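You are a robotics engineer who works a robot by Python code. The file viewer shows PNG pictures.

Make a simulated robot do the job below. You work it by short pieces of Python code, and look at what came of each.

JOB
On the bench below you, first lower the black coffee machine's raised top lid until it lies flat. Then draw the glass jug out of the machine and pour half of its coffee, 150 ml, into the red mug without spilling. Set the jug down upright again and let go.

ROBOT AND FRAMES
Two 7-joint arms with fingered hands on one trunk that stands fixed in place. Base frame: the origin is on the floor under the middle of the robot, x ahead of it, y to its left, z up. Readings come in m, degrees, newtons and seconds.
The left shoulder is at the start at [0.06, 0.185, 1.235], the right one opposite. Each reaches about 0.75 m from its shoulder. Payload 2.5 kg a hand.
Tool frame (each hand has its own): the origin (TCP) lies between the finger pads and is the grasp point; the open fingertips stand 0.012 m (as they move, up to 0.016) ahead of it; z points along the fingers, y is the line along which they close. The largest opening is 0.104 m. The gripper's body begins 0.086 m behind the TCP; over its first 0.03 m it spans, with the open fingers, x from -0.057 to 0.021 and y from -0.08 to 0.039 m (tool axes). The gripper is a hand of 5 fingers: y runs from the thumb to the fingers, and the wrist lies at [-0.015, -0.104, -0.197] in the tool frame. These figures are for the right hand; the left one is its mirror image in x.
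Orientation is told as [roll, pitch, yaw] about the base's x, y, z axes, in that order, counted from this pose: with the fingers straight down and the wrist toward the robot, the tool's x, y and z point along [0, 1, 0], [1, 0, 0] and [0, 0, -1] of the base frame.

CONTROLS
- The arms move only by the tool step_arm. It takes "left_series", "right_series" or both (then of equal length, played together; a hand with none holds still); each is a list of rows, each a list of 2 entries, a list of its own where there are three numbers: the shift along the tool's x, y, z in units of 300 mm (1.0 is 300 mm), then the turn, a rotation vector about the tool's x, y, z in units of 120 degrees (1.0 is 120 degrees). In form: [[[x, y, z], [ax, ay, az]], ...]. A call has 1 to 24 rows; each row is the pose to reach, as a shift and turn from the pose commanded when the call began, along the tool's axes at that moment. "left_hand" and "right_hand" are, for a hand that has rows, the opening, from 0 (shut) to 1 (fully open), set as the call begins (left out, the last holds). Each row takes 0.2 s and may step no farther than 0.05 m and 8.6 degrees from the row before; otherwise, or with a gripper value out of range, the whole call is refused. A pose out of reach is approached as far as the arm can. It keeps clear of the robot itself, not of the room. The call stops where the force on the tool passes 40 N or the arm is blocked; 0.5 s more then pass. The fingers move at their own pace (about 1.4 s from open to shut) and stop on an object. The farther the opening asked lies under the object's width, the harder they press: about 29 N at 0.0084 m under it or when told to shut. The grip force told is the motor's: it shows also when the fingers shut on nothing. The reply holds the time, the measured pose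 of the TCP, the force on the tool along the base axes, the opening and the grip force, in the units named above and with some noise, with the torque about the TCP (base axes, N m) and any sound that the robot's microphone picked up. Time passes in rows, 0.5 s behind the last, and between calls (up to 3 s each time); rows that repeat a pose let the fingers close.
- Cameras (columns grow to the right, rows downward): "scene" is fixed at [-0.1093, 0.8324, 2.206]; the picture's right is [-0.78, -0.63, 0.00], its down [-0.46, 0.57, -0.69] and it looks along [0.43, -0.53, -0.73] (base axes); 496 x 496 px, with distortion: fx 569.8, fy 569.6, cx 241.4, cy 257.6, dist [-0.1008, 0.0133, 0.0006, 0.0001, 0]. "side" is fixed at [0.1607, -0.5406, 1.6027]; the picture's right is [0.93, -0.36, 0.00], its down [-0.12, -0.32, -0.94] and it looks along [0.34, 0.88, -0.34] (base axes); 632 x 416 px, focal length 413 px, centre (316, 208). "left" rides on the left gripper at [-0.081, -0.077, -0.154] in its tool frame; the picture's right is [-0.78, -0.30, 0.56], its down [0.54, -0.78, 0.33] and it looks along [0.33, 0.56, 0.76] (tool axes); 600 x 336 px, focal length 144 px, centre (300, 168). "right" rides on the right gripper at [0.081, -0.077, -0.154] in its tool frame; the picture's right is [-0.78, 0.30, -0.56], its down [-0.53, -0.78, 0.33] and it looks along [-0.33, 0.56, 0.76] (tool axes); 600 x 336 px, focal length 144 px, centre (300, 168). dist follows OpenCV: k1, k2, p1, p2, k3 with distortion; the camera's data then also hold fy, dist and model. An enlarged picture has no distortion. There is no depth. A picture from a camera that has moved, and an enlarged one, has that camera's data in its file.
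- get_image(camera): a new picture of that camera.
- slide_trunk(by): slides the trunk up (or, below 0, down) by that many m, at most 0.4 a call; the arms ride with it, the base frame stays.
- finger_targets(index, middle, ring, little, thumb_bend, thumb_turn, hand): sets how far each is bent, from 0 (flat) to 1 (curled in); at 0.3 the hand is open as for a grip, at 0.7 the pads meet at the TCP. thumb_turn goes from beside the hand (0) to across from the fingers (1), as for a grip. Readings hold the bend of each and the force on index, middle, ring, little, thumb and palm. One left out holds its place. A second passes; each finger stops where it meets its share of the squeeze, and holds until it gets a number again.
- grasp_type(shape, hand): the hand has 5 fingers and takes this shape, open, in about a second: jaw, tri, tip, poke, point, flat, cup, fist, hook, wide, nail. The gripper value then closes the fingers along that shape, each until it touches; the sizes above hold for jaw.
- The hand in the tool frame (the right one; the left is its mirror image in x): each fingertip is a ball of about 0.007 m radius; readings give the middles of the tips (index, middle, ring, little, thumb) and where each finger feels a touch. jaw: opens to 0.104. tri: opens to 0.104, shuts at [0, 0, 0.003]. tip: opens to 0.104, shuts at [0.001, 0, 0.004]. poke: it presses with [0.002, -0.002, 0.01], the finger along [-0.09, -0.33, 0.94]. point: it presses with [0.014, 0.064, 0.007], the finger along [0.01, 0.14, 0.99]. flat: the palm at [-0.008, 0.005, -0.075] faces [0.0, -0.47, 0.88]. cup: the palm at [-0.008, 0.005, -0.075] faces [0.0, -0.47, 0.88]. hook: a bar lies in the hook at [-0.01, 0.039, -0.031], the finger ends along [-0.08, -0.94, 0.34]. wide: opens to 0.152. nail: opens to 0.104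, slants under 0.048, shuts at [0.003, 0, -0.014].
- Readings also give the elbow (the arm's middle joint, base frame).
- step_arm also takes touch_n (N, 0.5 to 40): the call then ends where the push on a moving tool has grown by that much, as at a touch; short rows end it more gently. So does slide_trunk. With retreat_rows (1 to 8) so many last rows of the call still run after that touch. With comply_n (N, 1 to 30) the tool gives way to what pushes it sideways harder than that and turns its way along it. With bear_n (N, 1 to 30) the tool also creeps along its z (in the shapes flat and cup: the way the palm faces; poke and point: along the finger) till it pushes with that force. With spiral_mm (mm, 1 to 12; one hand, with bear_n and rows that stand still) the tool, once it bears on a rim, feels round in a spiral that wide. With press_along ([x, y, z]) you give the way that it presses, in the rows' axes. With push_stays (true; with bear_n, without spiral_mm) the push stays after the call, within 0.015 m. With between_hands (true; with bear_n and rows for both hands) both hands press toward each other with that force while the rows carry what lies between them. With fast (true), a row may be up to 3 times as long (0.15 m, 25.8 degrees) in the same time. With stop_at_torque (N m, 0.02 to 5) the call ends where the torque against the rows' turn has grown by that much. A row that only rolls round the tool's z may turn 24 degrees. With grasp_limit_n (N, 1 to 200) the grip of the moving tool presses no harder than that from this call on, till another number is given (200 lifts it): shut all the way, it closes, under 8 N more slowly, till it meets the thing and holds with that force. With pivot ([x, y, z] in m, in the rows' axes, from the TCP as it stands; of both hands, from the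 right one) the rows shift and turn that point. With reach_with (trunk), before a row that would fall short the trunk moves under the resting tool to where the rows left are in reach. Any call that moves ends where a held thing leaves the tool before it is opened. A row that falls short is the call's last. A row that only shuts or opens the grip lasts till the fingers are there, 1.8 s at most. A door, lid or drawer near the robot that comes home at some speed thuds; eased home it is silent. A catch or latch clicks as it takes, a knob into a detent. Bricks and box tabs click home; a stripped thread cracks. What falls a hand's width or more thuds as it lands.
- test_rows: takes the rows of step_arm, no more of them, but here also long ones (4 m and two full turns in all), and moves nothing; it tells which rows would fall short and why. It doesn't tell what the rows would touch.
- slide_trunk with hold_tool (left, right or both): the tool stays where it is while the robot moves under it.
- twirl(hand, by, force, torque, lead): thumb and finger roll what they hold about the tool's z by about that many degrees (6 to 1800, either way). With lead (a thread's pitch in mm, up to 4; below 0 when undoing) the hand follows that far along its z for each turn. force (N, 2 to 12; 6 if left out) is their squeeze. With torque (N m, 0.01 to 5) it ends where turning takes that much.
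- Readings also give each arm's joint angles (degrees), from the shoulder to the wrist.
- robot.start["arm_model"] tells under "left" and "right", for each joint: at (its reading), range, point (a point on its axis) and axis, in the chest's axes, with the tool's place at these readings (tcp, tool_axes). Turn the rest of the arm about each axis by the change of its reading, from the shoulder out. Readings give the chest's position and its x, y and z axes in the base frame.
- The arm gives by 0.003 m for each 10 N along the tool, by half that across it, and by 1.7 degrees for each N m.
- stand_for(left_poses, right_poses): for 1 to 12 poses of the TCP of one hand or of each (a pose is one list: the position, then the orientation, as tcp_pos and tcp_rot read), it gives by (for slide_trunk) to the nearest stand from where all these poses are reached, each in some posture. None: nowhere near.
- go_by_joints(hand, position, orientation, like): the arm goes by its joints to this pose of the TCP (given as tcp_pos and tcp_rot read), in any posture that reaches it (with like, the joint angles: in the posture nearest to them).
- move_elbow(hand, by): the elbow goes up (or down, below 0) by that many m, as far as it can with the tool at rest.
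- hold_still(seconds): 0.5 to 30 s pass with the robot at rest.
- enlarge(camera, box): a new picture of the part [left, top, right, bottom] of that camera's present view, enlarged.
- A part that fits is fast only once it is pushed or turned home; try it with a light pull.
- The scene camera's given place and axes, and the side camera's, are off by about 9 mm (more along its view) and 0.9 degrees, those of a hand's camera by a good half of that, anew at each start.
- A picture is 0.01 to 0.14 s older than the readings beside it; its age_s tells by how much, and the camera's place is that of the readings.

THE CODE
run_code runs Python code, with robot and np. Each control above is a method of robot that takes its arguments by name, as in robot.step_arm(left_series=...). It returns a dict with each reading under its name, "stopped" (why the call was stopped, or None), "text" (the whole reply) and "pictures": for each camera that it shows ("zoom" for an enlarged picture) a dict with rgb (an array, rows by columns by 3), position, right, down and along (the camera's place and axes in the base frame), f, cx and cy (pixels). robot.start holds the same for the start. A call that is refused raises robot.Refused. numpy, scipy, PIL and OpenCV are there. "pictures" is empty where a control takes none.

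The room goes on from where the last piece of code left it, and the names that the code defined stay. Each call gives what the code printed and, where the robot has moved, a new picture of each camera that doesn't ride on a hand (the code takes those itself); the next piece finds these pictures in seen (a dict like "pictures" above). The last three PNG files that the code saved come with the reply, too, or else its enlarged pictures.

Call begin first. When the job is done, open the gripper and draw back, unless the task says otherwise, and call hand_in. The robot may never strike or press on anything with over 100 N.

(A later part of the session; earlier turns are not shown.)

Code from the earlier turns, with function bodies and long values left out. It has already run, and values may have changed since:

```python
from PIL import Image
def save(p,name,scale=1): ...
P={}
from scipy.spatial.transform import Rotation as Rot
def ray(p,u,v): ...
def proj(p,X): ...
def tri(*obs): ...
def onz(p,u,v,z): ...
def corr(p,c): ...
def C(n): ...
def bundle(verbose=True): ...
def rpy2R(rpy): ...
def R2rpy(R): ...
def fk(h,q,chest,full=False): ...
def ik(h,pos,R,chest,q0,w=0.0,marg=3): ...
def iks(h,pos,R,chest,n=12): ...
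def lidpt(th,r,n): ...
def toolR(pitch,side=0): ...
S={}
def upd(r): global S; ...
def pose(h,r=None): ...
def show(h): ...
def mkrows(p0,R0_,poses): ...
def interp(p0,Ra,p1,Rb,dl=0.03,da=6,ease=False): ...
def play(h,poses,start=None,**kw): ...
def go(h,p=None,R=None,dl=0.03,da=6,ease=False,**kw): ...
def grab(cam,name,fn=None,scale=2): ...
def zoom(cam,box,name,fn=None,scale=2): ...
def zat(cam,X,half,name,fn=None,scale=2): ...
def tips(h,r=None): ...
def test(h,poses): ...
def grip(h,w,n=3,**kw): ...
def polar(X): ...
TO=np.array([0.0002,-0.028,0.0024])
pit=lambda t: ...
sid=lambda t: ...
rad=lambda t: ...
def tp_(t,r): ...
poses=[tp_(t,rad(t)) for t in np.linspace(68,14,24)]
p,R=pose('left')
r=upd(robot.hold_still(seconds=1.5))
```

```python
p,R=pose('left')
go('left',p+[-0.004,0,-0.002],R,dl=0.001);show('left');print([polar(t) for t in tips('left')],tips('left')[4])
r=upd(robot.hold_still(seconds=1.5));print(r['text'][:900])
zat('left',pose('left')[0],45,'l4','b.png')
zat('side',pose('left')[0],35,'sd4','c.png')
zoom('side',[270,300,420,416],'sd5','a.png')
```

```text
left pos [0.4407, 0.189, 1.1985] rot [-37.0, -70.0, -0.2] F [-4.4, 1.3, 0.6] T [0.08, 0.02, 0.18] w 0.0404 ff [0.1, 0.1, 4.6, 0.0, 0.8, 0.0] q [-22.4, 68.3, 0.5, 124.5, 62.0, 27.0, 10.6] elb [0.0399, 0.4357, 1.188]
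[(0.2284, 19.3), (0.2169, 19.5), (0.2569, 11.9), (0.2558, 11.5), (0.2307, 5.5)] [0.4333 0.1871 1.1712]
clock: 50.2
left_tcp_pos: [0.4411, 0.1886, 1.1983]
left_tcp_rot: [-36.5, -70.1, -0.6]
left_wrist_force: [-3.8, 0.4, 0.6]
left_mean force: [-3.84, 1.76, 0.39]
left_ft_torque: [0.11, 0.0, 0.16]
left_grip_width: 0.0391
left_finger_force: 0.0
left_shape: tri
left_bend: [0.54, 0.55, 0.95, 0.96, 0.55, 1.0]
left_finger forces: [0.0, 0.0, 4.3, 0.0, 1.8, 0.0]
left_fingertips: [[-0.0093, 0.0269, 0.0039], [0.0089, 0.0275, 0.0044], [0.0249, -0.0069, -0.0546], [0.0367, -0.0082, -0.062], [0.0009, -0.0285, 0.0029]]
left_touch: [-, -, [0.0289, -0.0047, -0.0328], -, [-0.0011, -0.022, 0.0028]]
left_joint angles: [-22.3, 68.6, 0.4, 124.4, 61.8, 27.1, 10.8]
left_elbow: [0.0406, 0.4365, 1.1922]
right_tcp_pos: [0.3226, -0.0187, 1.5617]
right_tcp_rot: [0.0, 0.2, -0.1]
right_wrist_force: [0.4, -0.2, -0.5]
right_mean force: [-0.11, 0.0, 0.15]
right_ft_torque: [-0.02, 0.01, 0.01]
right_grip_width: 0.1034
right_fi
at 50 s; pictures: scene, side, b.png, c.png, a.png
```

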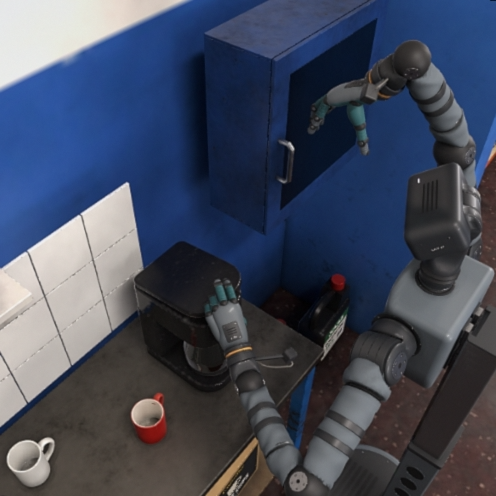

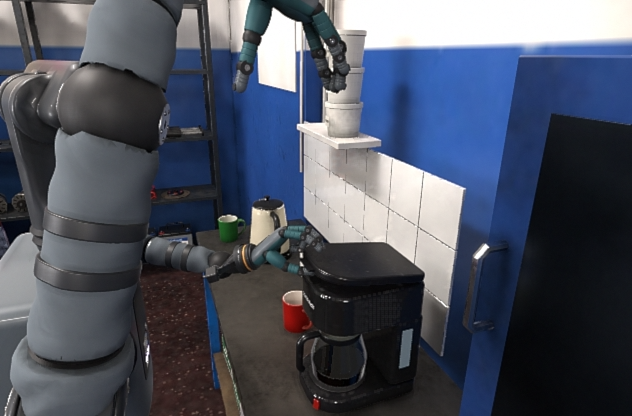

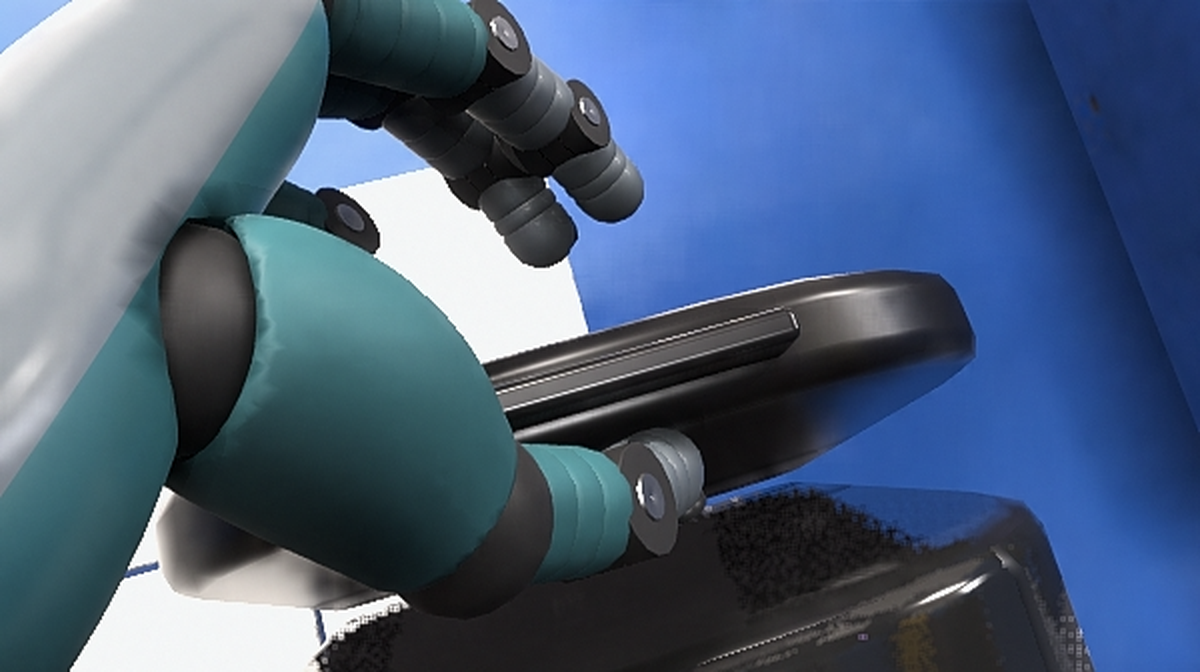

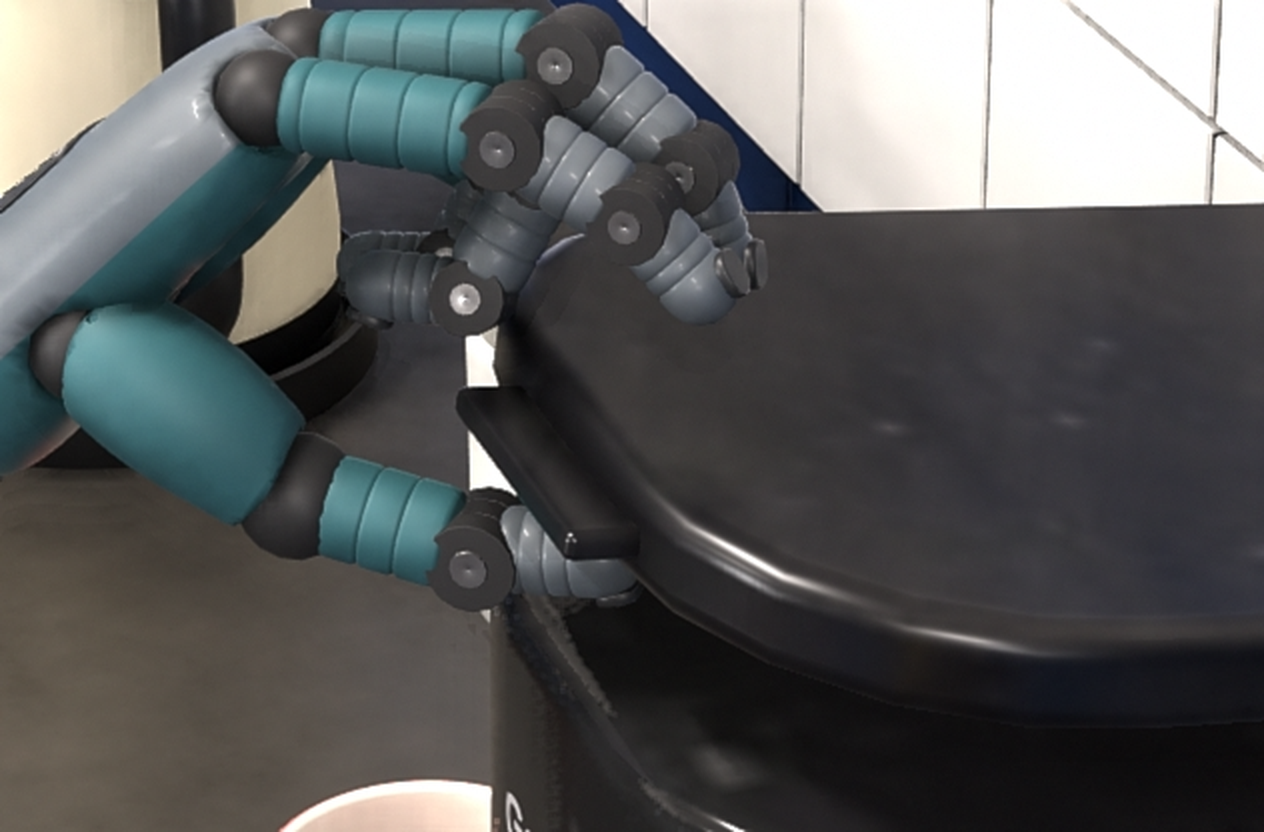

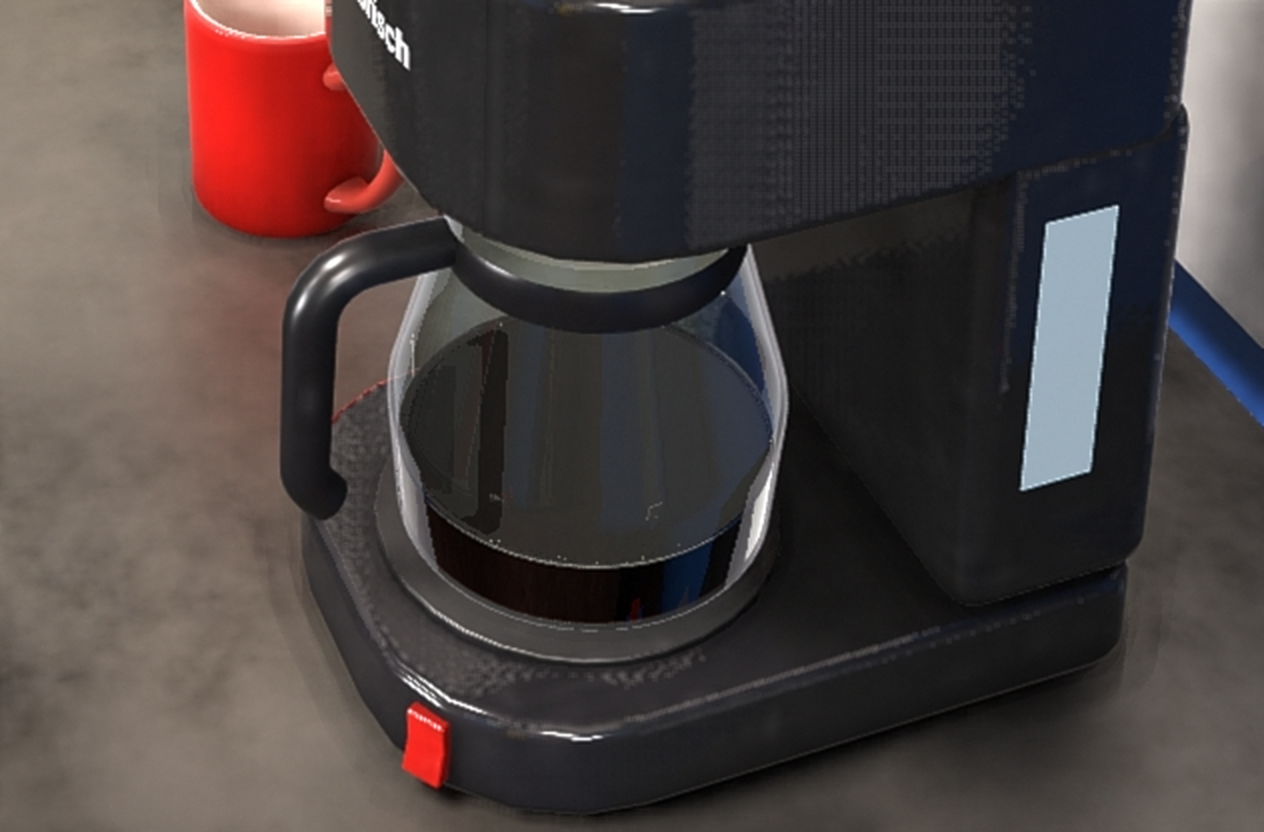

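```python
def thumb_to(x,z,**kw):
    p,R=pose('left');t=tips('left')[4]
    go('left',p+[x-t[0],0,z-t[2]],R,dl=0.0012,**kw);show('left');print(tips('left')[4],S.get('left_touch'))
thumb_to(0.4295,1.169)
thumb_to(0.4285,1.162,touch_n=3)
thumb_to(0.423,1.159,touch_n=3)
zat('left',pose('left')[0],45,'l4','b.png')
zat('side',pose('left')[0],35,'sd4','c.png')
```

```text
left pos [0.438, 0.1866, 1.199] rot [-36.9, -70.0, -0.7] F [-0.2, 0.3, -0.5] T [0.05, 0.0, 0.04] w 0.0376 ff [0.0, 0.0, 0.6, 0.0, 0.7, 0.0] q [-24.2, 69.8, 1.5, 125.2, 63.2, 28.2, 10.1] elb [0.041, 0.4386, 1.197]
[0.4319 0.1854 1.1739] [None, None, [0.0298, 0.0003, -0.0316], None, [-0.0013, -0.0191, 0.0023]]
left pos [0.4338, 0.1884, 1.1851] rot [-37.0, -69.9, -0.5] F [0.1, 1.2, -0.6] T [-0.03, -0.03, -0.02] w 0.0394 ff [0.1, 0.1, 0.0, 0.0, 0.5, 0.1] q [-25.3, 69.5, -0.2, 124.2, 61.0, 30.7, 10.6] elb [0.0364, 0.4384, 1.1953]
[0.4261 0.1863 1.1582] [None, None, None, None, [-0.0018, -0.0206, 0.0014]]
left pos [0.4291, 0.1877, 1.1866] rot [-37.0, -69.9, -0.6] F [0.3, 0.5, 0.2] T [0.0, 0.0, 0.0] w 0.0383 ff [0.1, 0.0, 0.0, 0.1, 0.4, 0.0] q [-26.9, 69.4, 1.2, 125.1, 61.3, 30.5, 10.0] elb [0.0355, 0.4369, 1.1951]
[0.4214 0.1856 1.1597] [None, None, None, None, [-0.0002, -0.021, 0.0034]]
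at 55 s; pictures: scene, side, b.png, c.png
```

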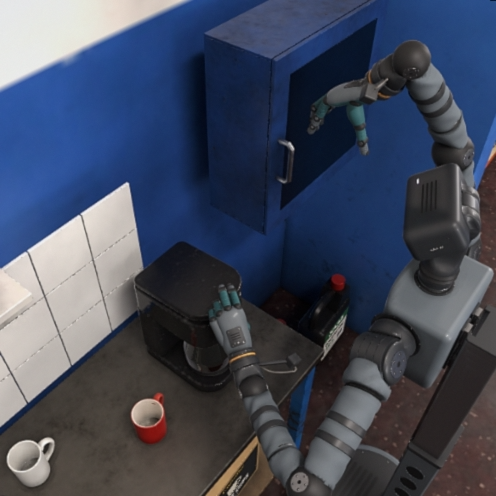

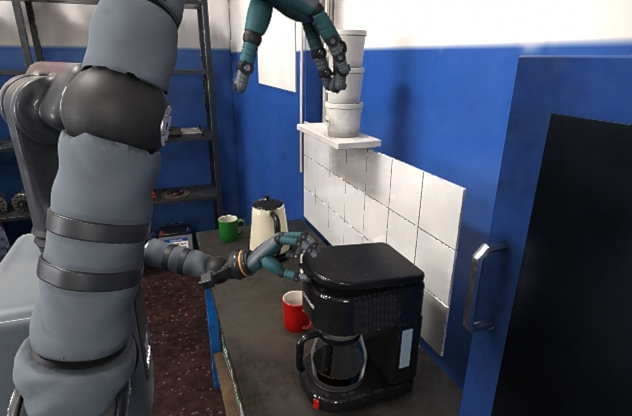

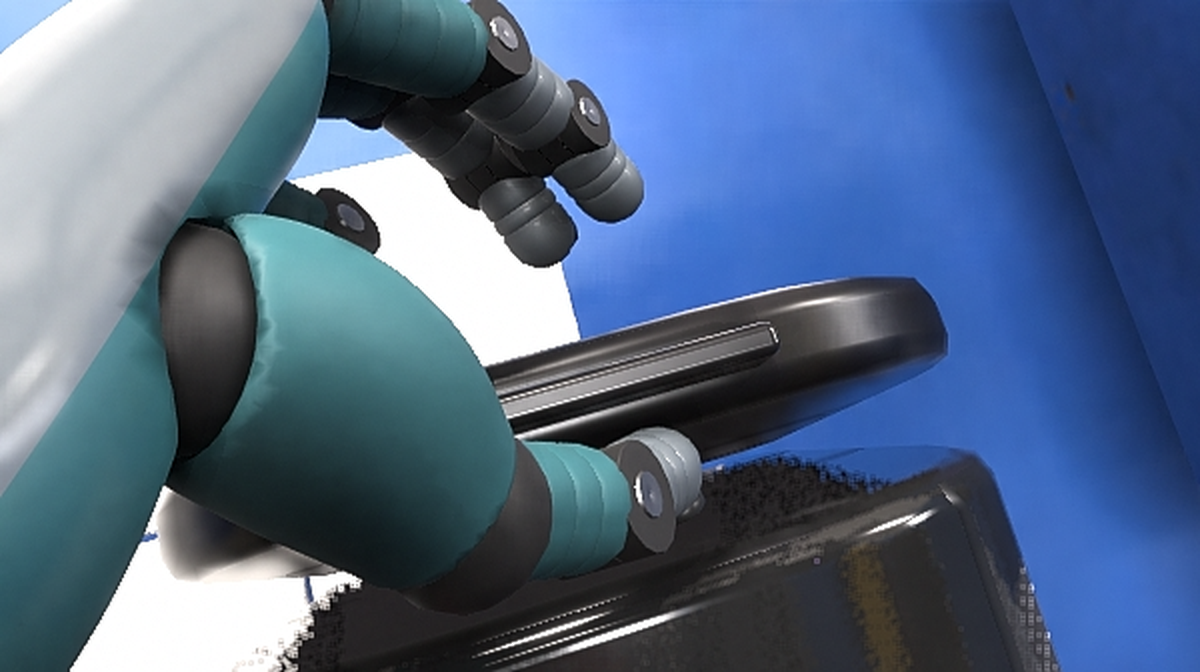

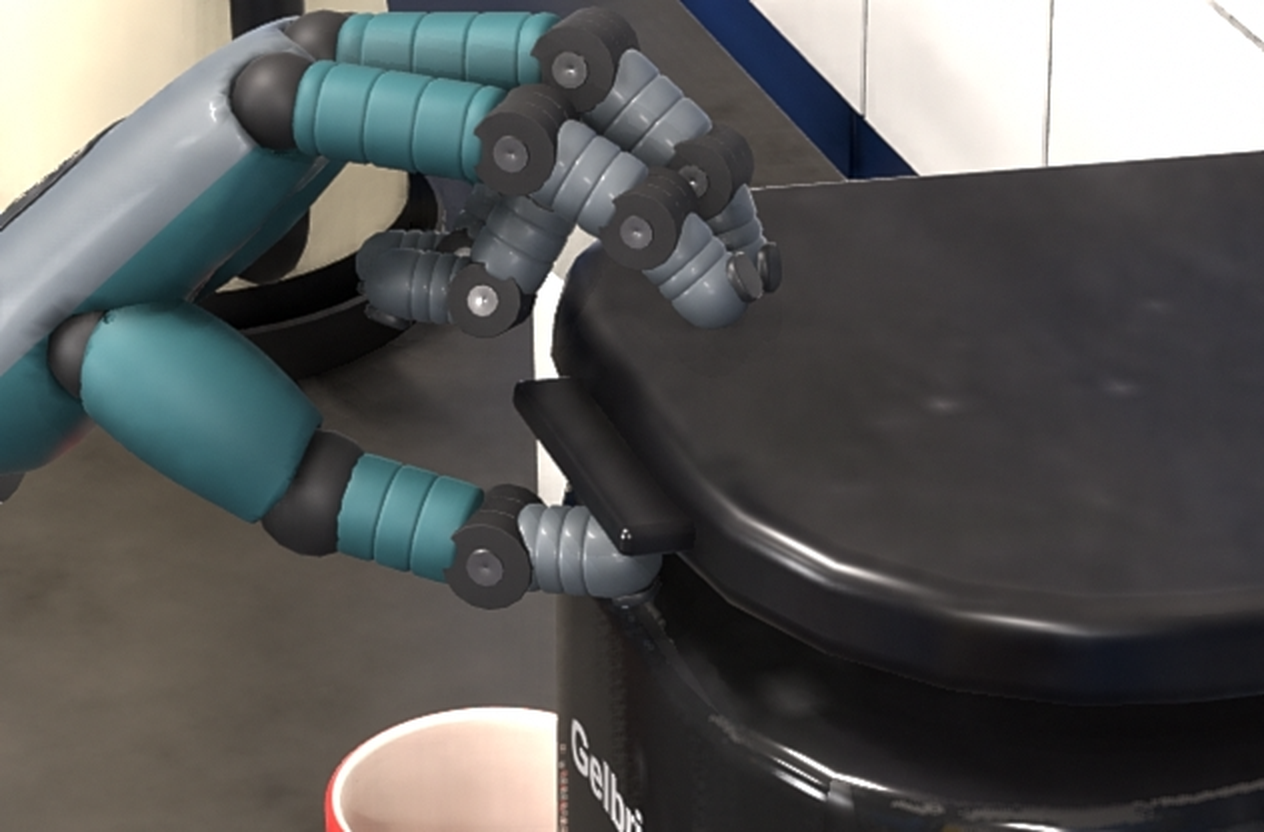

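```python
thumb_to(0.416,1.156,touch_n=3)
zat('side',pose('left')[0],35,'sd4','a.png')
thumb_to(0.4145,1.148,touch_n=3)
zat('left',pose('left')[0],45,'l4','b.png')
zat('side',pose('left')[0],35,'sd4','c.png')
print(S['text'][-200:])
```

```text
left pos [0.4255, 0.1873, 1.1826] rot [-37.0, -69.9, -0.5] F [-0.3, -0.7, -0.1] T [0.03, -0.01, 0.0] w 0.0397 ff [0.0, 0.0, 0.1, 0.0, 0.5, 0.0] q [-29.4, 69.4, 2.2, 125.3, 60.5, 31.9, 10.1] elb [0.0276, 0.437, 1.1982]
[0.4178 0.1852 1.1557] [None, None, None, None, [-0.0009, -0.0221, 0.0016]]
left pos [0.4218, 0.1877, 1.1754] rot [-37.1, -70.0, -0.5] F [-0.4, -0.8, -0.7] T [-0.02, -0.03, 0.02] w 0.0393 ff [0.0, 0.0, 0.0, 0.1, 0.5, 0.0] q [-29.8, 69.0, 0.9, 124.7, 59.2, 33.2, 10.2] elb [0.0277, 0.4372, 1.1965]
[0.4141 0.1856 1.1485] [None, None, None, None, [-0.0019, -0.021, 0.0011]]
bout the tool's z of: [220.0, -20.0]
trunk travel left (down, up): [-0.845, 0.005]
chest position: [0.0026, 0.002, 1.2891]
chest axes: [[1.0, 0.0, -0.0021], [0.0, 1.0, -0.0017], [0.0021, 0.0017, 1.0]]
at 59 s; pictures: scene, side, a.png, b.png, c.png
```

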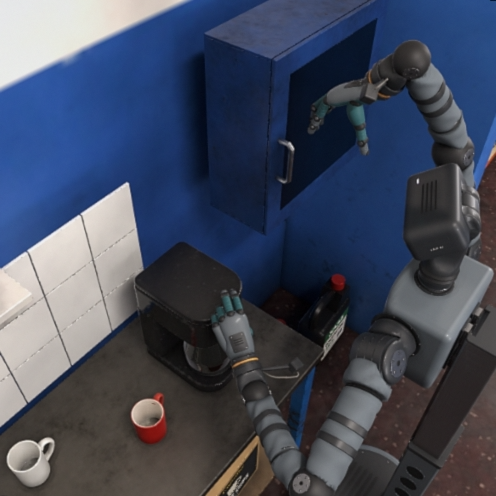

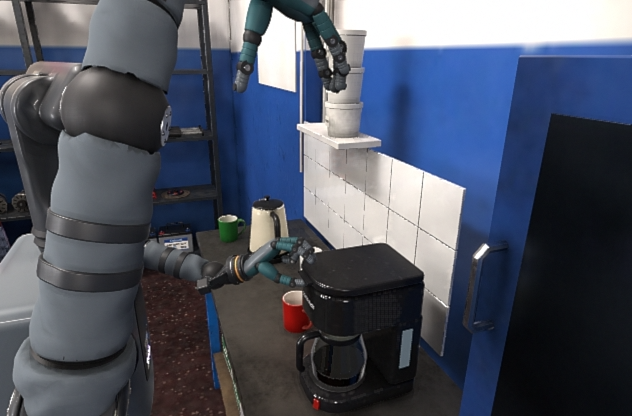

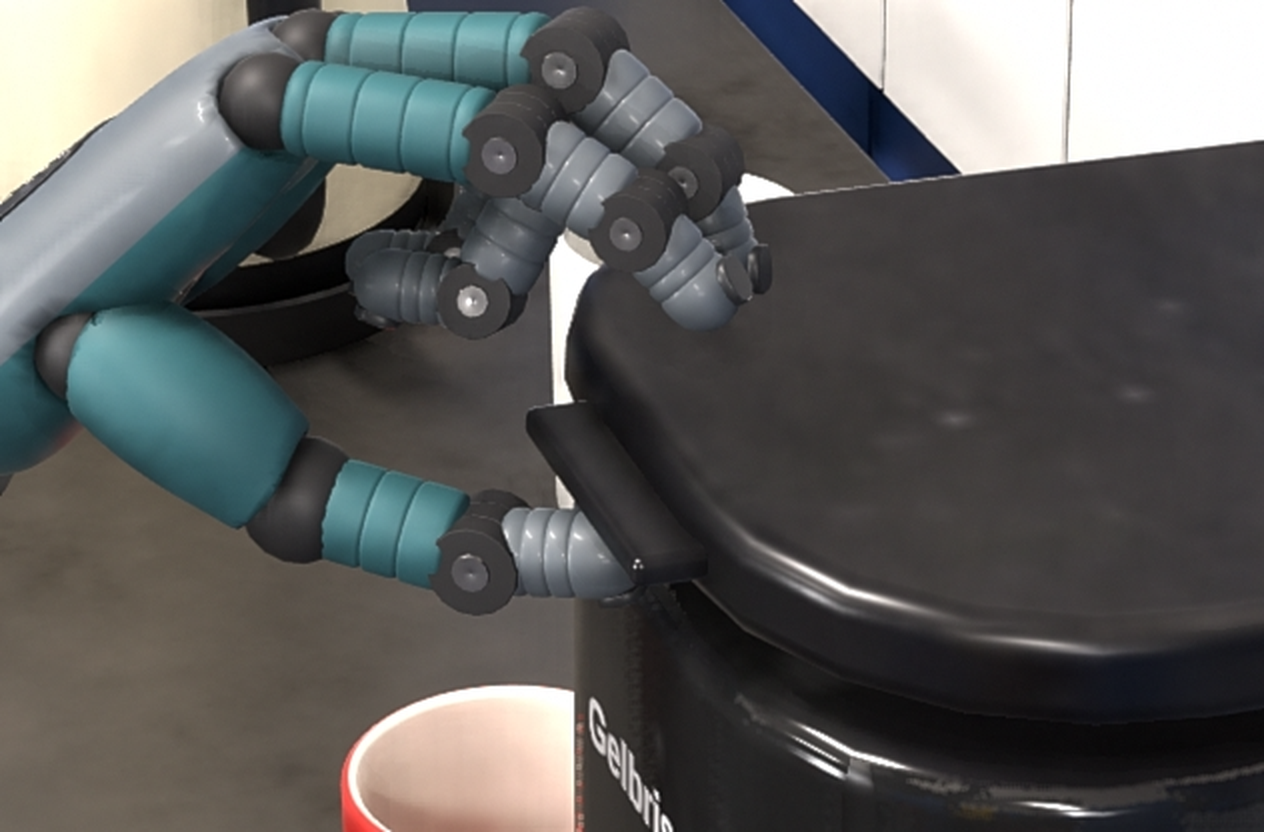

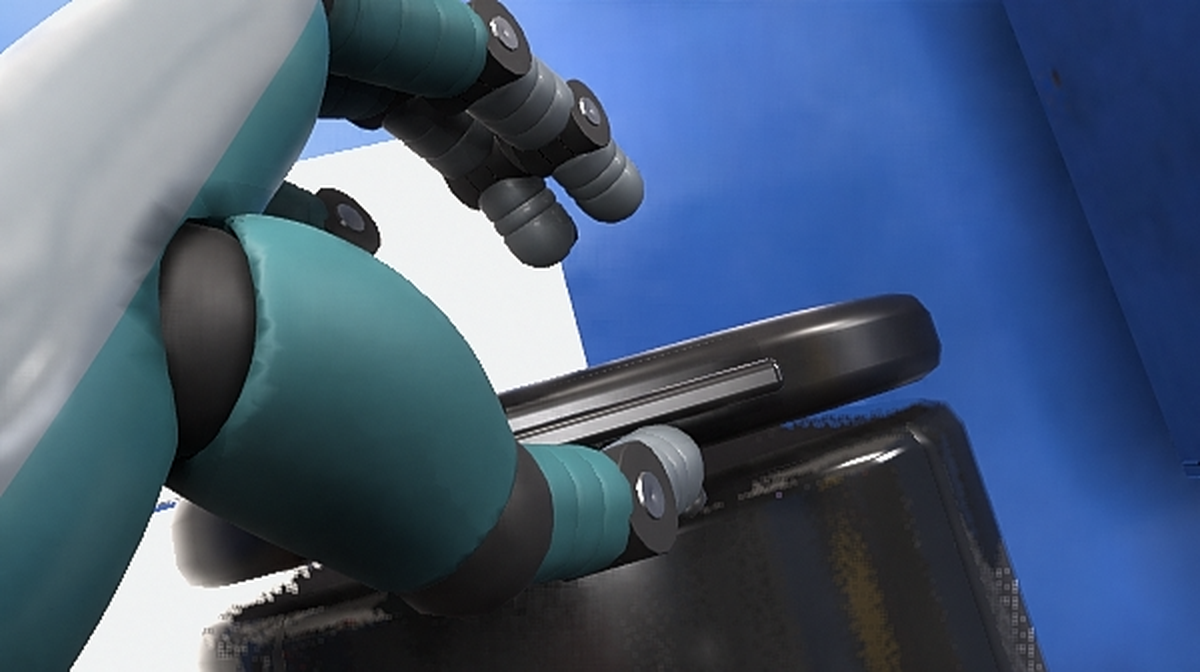

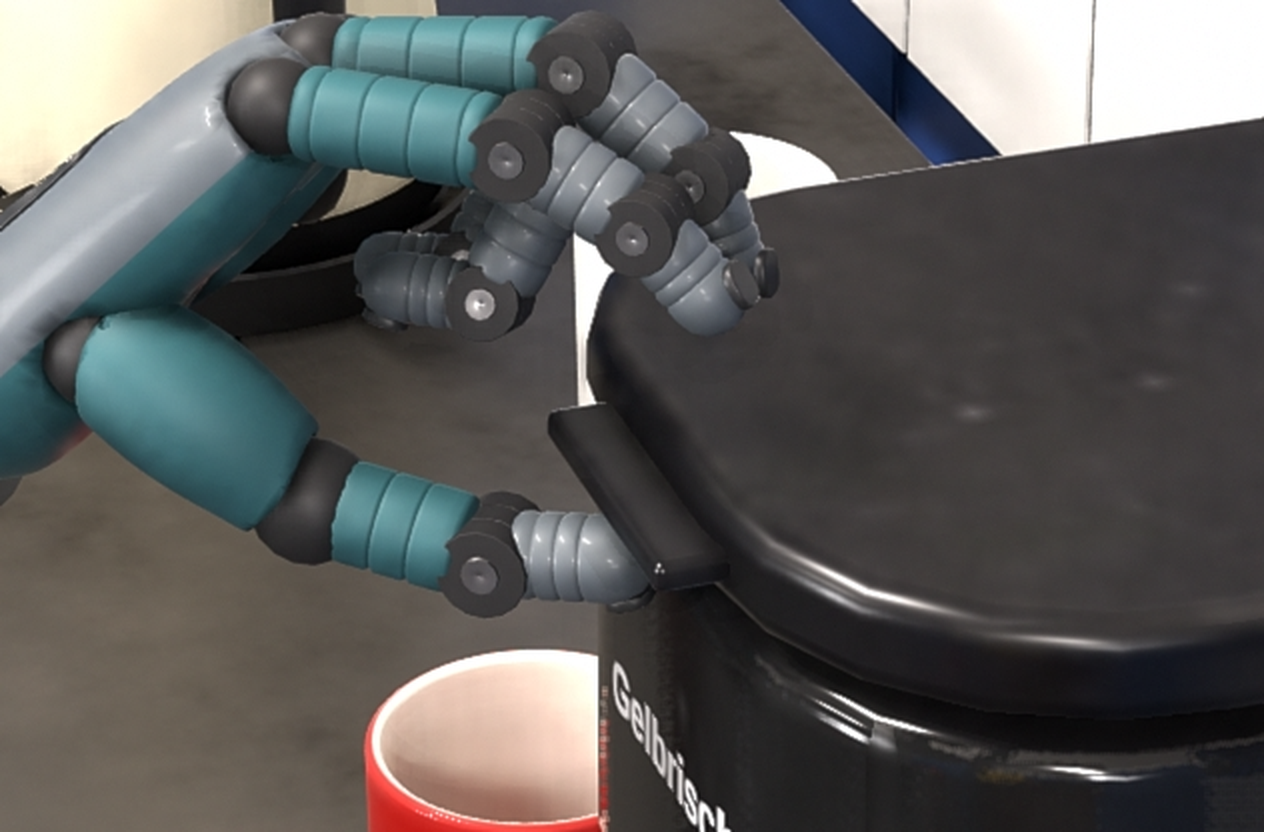

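```python
thumb_to(0.4135,1.135,touch_n=3)
print([l for l in S['text'].split('\n') if 'sound' in l or 'hear' in l])
zat('left',pose('left')[0],45,'l4','b.png')
zat('side',pose('left')[0],35,'sd4','c.png')
```

```text
left pos [0.4208, 0.1878, 1.1613] rot [-37.1, -70.0, -0.5] F [-0.3, 0.4, -0.2] T [0.03, 0.0, -0.03] w 0.0392 ff [0.0, 0.1, 0.0, 0.0, 0.0, 0.0] q [-27.8, 68.2, -3.1, 122.8, 56.9, 34.9, 10.8] elb [0.0306, 0.4353, 1.1897]
[0.4131 0.1857 1.1344] None
[]
at 62 s; pictures: scene, side, b.png, c.png
```

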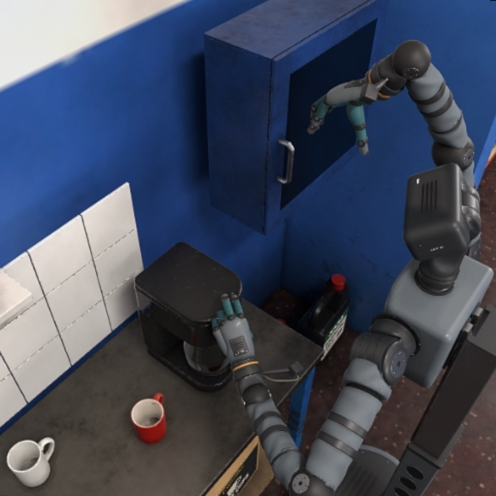

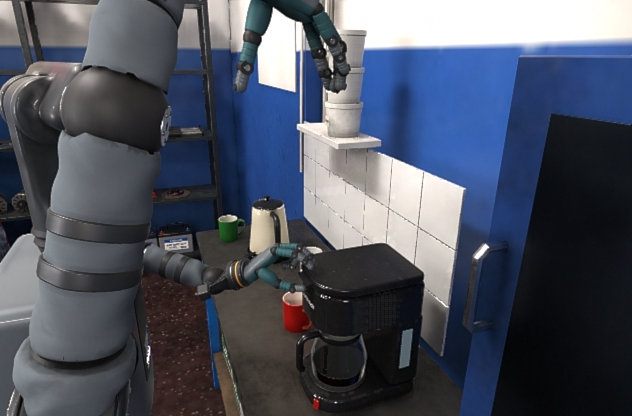

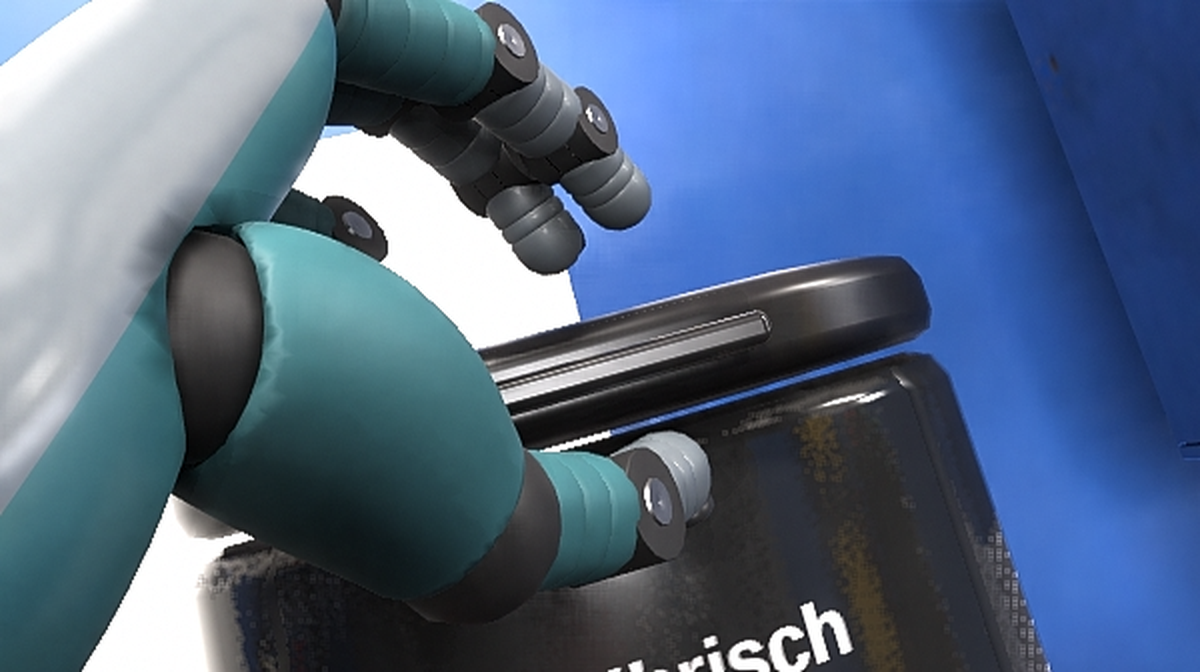

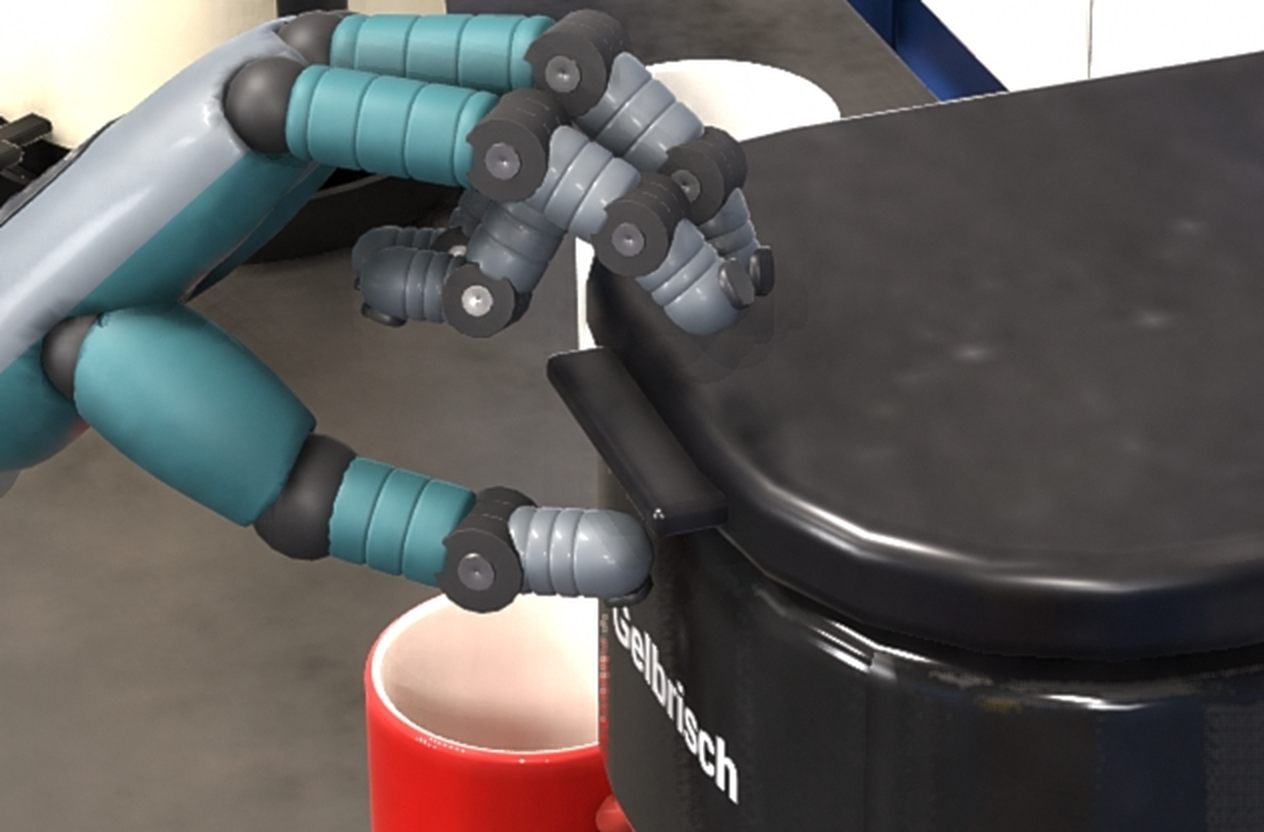

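```python
print(tips('left'))
zoom('side',[290,230,440,320],'sdA')
p,R=pose('left')
go('left',p+[0.002,0,-0.018],R,dl=0.0015,touch_n=3);show('left');print(tips('left'),S.get('left_touch'))
zoom('side',[290,230,440,320],'sdB')
Image.fromarray(np.vstack([P['sdA']['rgb'],P['sdB']['rgb']])).resize((948,1248)).save('a.png')
zat('left',pose('left')[0],45,'l4','b.png')
```

```text
[[0.4276 0.178  1.1874]
 [0.4386 0.1921 1.1841]
 [0.3921 0.2408 1.1646]
 [0.3929 0.2547 1.1629]
 [0.4131 0.1857 1.1344]]
STOPPED: stopped in row 13 (left hand): the force on the tool changed by as much as was asked; the commanded pose now lies on the row's line, as far along as the tool got
left pos [0.4237, 0.1878, 1.1492] rot [-37.2, -70.4, -0.2] F [0.7, 0.8, 1.9] T [0.02, -0.07, 0.02] w 0.0392 ff [0.0, 2.8, 0.0, 0.0, 0.1, 0.0] q [-24.3, 66.7, -7.9, 119.9, 53.9, 36.4, 12.1] elb [0.0348, 0.4288, 1.18]
[[0.4303 0.178  1.1754]
 [0.4407 0.192  1.1731]
 [0.3948 0.2407 1.1522]
 [0.3956 0.2546 1.1506]
 [0.4162 0.1857 1.1222]] [None, [0.0084, 0.0231, 0.0054], None, None, None]
at 65 s; pictures: scene, side, a.png, b.png
```

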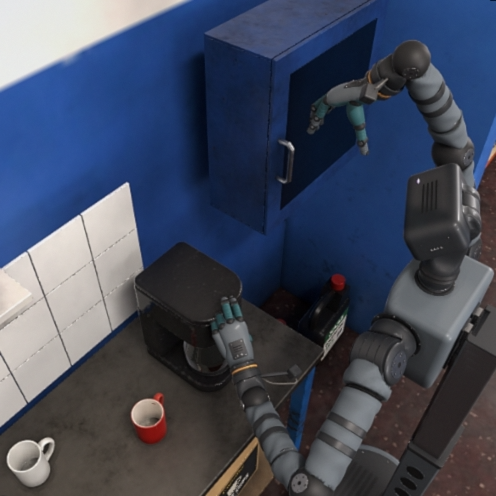

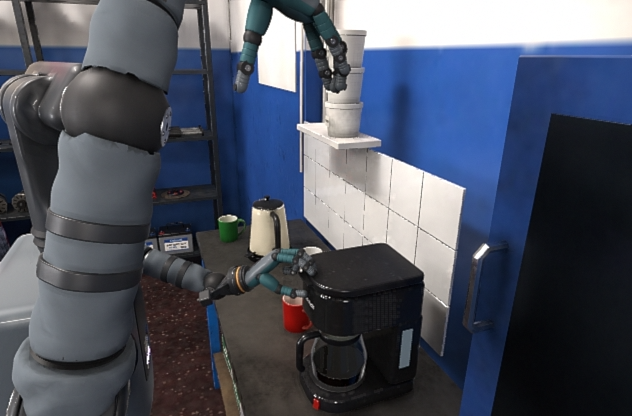

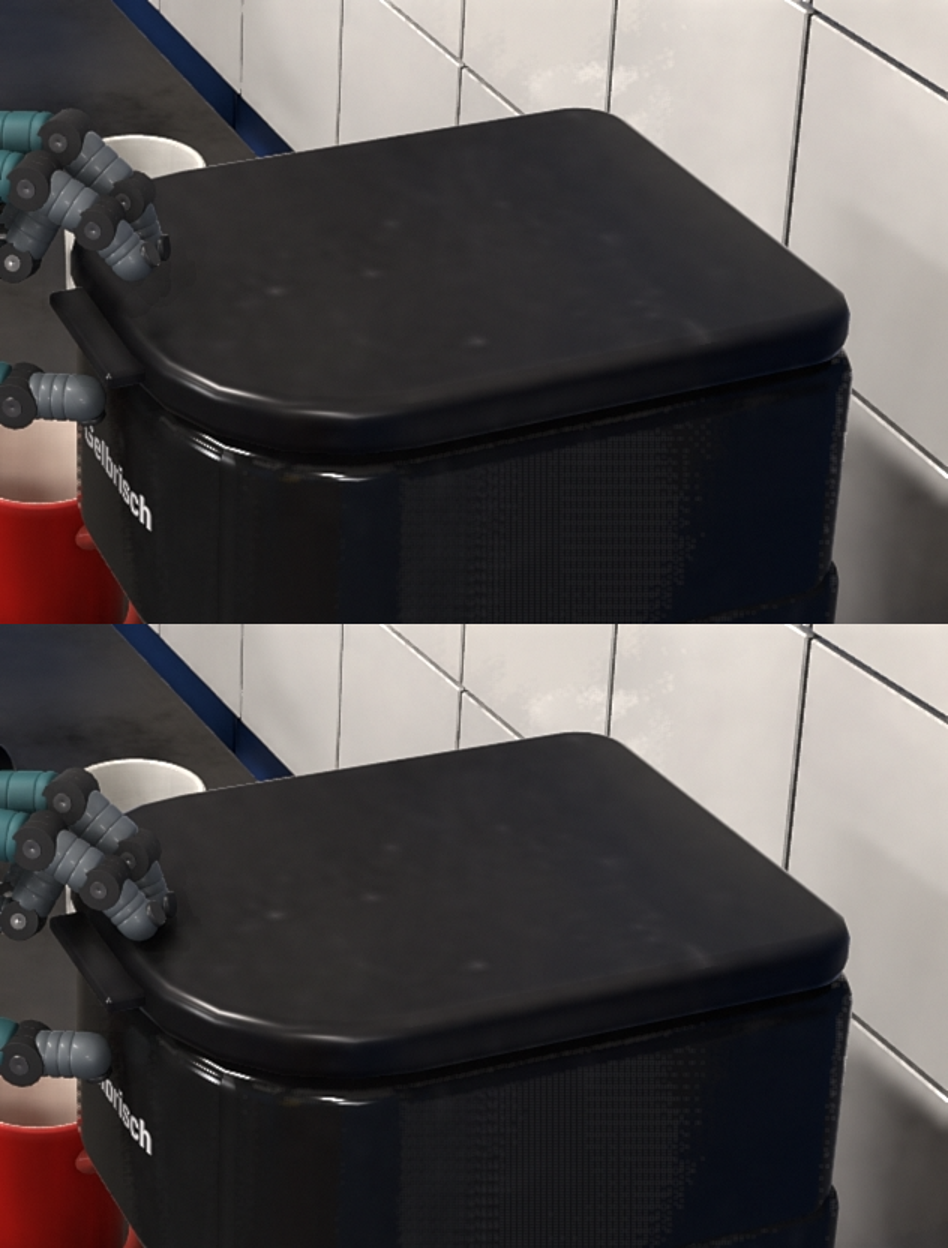

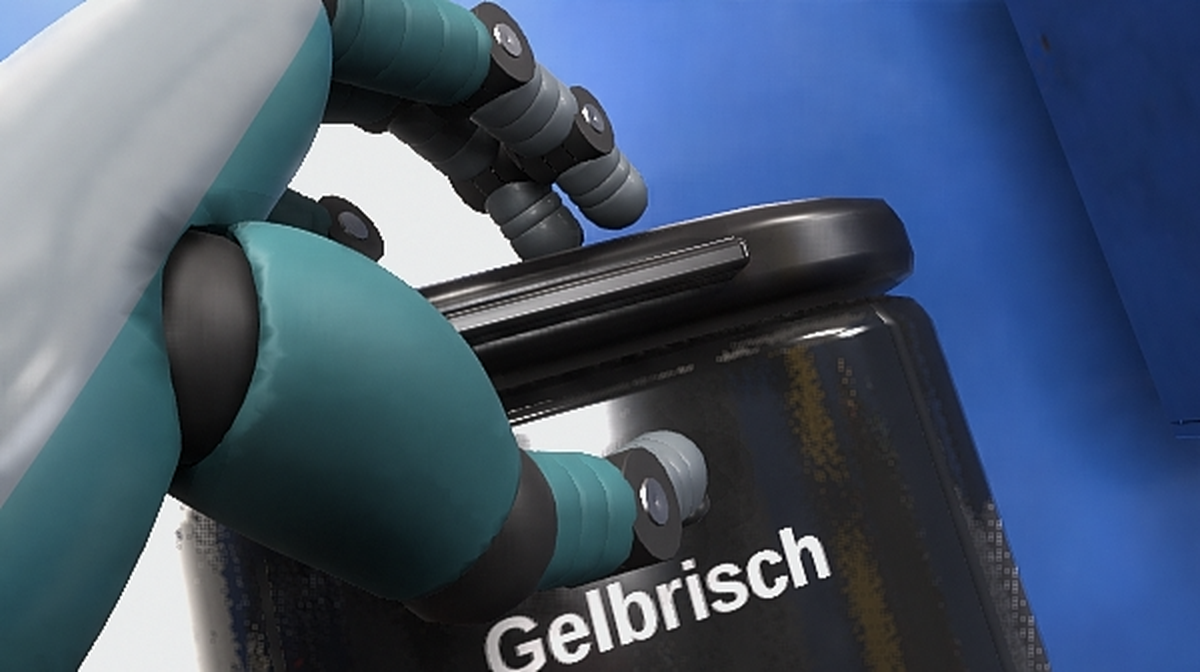

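```python
p,R=pose('left')
go('left',p+[-0.003,0,0.010],R,dl=0.005)
go('left',[0.37,0.26,1.165],R,dl=0.015,ease=True);show('left')
def RL(yaw,tilt=0,roll=0):
    # left hand, index finger up; tool z at heading yaw (deg from +x), tilted down by tilt, rolled about z
    B=np.array([[0,0,-1],[0,1,0],[1,0,0.]]).T
    return Rot.from_euler('z',yaw,degrees=True).as_matrix()@Rot.from_euler('y',tilt,degrees=True).as_matrix()@B@Rot.from_euler('z',roll,degrees=True).as_matrix()
chest=np.array(S['chest position'])
print(RL(0))
for dz in (0,-0.1,-0.2):
  for tp,tR in (([0.36,0.36,1.06],RL(-70,15,45)),([0.36,0.36,1.06],RL(-70,15,0)),([0.36,0.36,1.06],toolR(-65,-65)),([0.45,0.2,0.97],RL(-45)),([0.45,0.2,0.97],RL(-70)),([0.45,0.2,0.97],RL(-20))):
    q,e=ik('left',np.array(tp),tR,chest+[0,0,dz],[0,40,0,100,-30,0,30]);print(dz,round(e,4),q.round(),fk('left',q,chest+[0,0,dz],True)[2][[3,5]].round(2).tolist())
```

```text
left pos [0.3702, 0.262, 1.1651] rot [-37.2, -70.2, -0.3] F [-0.3, 0.3, -0.1] T [-0.02, -0.03, 0.0] w 0.0385 ff [0.1, 0.1, 0.1, 0.0, 0.1, 0.0] q [-61.4, 60.8, 31.9, 119.5, 35.0, 44.5, 38.2] elb [-0.0408, 0.4267, 1.2148]
[[ 0.  0.  1.]
 [ 0.  1.  0.]
 [-1.  0.  0.]]
0 0.0 [-17.  66. -10.  63.  11.  80.  96.] [[0.05, 0.43, 1.17], [0.23, 0.54, 1.03]]
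0 0.0001 [-62.  68.  32.  91.   3.  45. 139.] [[-0.01, 0.44, 1.23], [0.2, 0.51, 1.1]]
0 0.0002 [  3.  54. -11.  43.  -0. 100.  86.] [[0.09, 0.4, 1.13], [0.25, 0.54, 0.99]]
0 0.0 [-19.  24.  -7.  95.  24.  17.  87.] [[0.0, 0.3, 1.05], [0.24, 0.27, 0.96]]
0 0.0002 [  6.  53. -44.  78.  28.  39. 110.] [[0.09, 0.39, 1.12], [0.28, 0.35, 0.96]]
0 0.0 [-20. -14.  10.  98.  10.  15.  70.] [[-0.01, 0.12, 1.03], [0.23, 0.17, 0.96]]
-0.1 0.0 [-57.  74.  33.  82.  18.  71. 102.] [[0.02, 0.45, 1.14], [0.23, 0.54, 1.03]]
-0.1 0.0089 [-63.  60.  56. 100. -21.  47. 169.] [[-0.04, 0.43, 1.12], [0.2, 0.51, 1.09]]
-0.1 0.0 [-22.  69.   7.  71.  14.  85.  89.] [[0.04, 0.44, 1.09], [0.25, 0.55, 0.99]]
-0.1 0.0 [-23.  23.   4. 118.  27.  -5.  85.] [[-0.02, 0.29, 0.95], [0.24, 0.27, 0.96]]
-0.1 0.0001 [ -2.  67. -31. 102.  39.  26. 106.] [[0.07, 0.43, 1.07], [0.28, 0.35, 0.96]]
-0.1 0.0002 [-22. -20.   9. 122.  -8.  -7.  83.] [[-0.02, 0.1, 0.94], [0.23, 0.17, 0.96]]
-0.2 0.0 [-63.  69.  62.  92.   5.  63. 125.] [[-0.01, 0.44, 1.04], [0.23, 0.54, 1.03]]
-0.2 0.0002 [-58.  60.  76. 106. 139. -54.  23.] [[-0.04, 0.43, 1.02], [0.2, 0.51, 1.1]]
-0.2 0.0001 [-46.  72.  42.  83.  15.  75. 100.] [[0.02, 0.45, 1.03], [0.25, 0.55, 0.99]]
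-0.2 0.0 [-17.  22.  12. 136.  27. -30.  91.] [[0.01, 0.29, 0.84], [0.24, 0.27, 0.96]]
-0.2 0.0 [-18.  79.  -6. 117.  54.  17. 104.] [[0.06, 0.45, 1.03], [0.28, 0.35, 0.96]]
-0.2 0.0 [-15. -20.   4. 140. -14. -32.  84.] [[0.01, 0.09, 0.84], [0.23, 0.17, 0.96]]
at 68 s; pictures: scene, side
```

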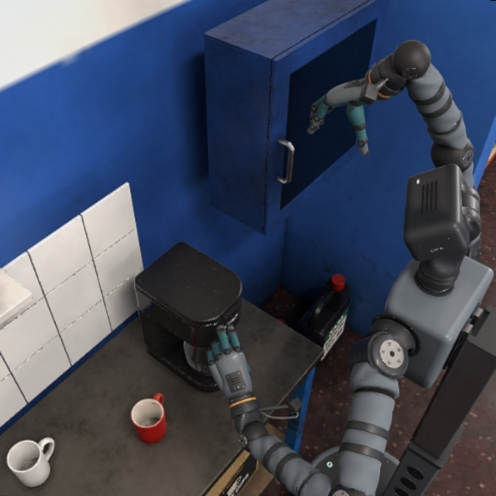

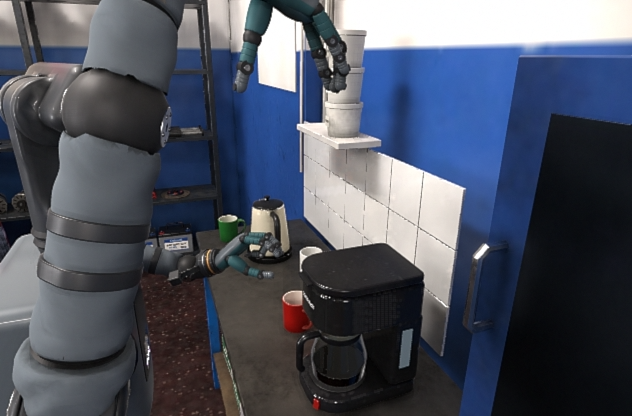

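```python
tp=np.array([0.37,0.36,1.06]);tR=toolR(-75,-62)
r=test('left',interp(*pose('left'),tp,tR))
go('left',tp,tR,ease=True);show('left')
zat('left',[0.47,0.187,0.96],55,'l5','a.png');print(P['l5']['position'])
grab('left','l5f','b.png')
```

```text
every row is in reach
left fingertips at the last pose, as now bent (base frame): [[0.372, 0.351, 1.087], [0.387, 0.36, 1.082], [0.366, 0.419, 1.053], [0.372, 0.431, 1.051], [0.365, 0.356, 1.032]]
left pos [0.3709, 0.3584, 1.0586] rot [-63.3, -75.2, 1.2] F [-0.1, -0.5, -0.4] T [0.0, -0.01, 0.02] w 0.0385 ff [0.0, 0.0, 0.0, 0.1, 0.0, 0.0] q [11.4, 52.0, -21.7, 35.1, 5.8, 107.1, 75.7] elb [0.1134, 0.393, 1.1257]
[0.2113 0.4569 1.0198]
at 70 s; pictures: scene, side, a.png, b.png
```

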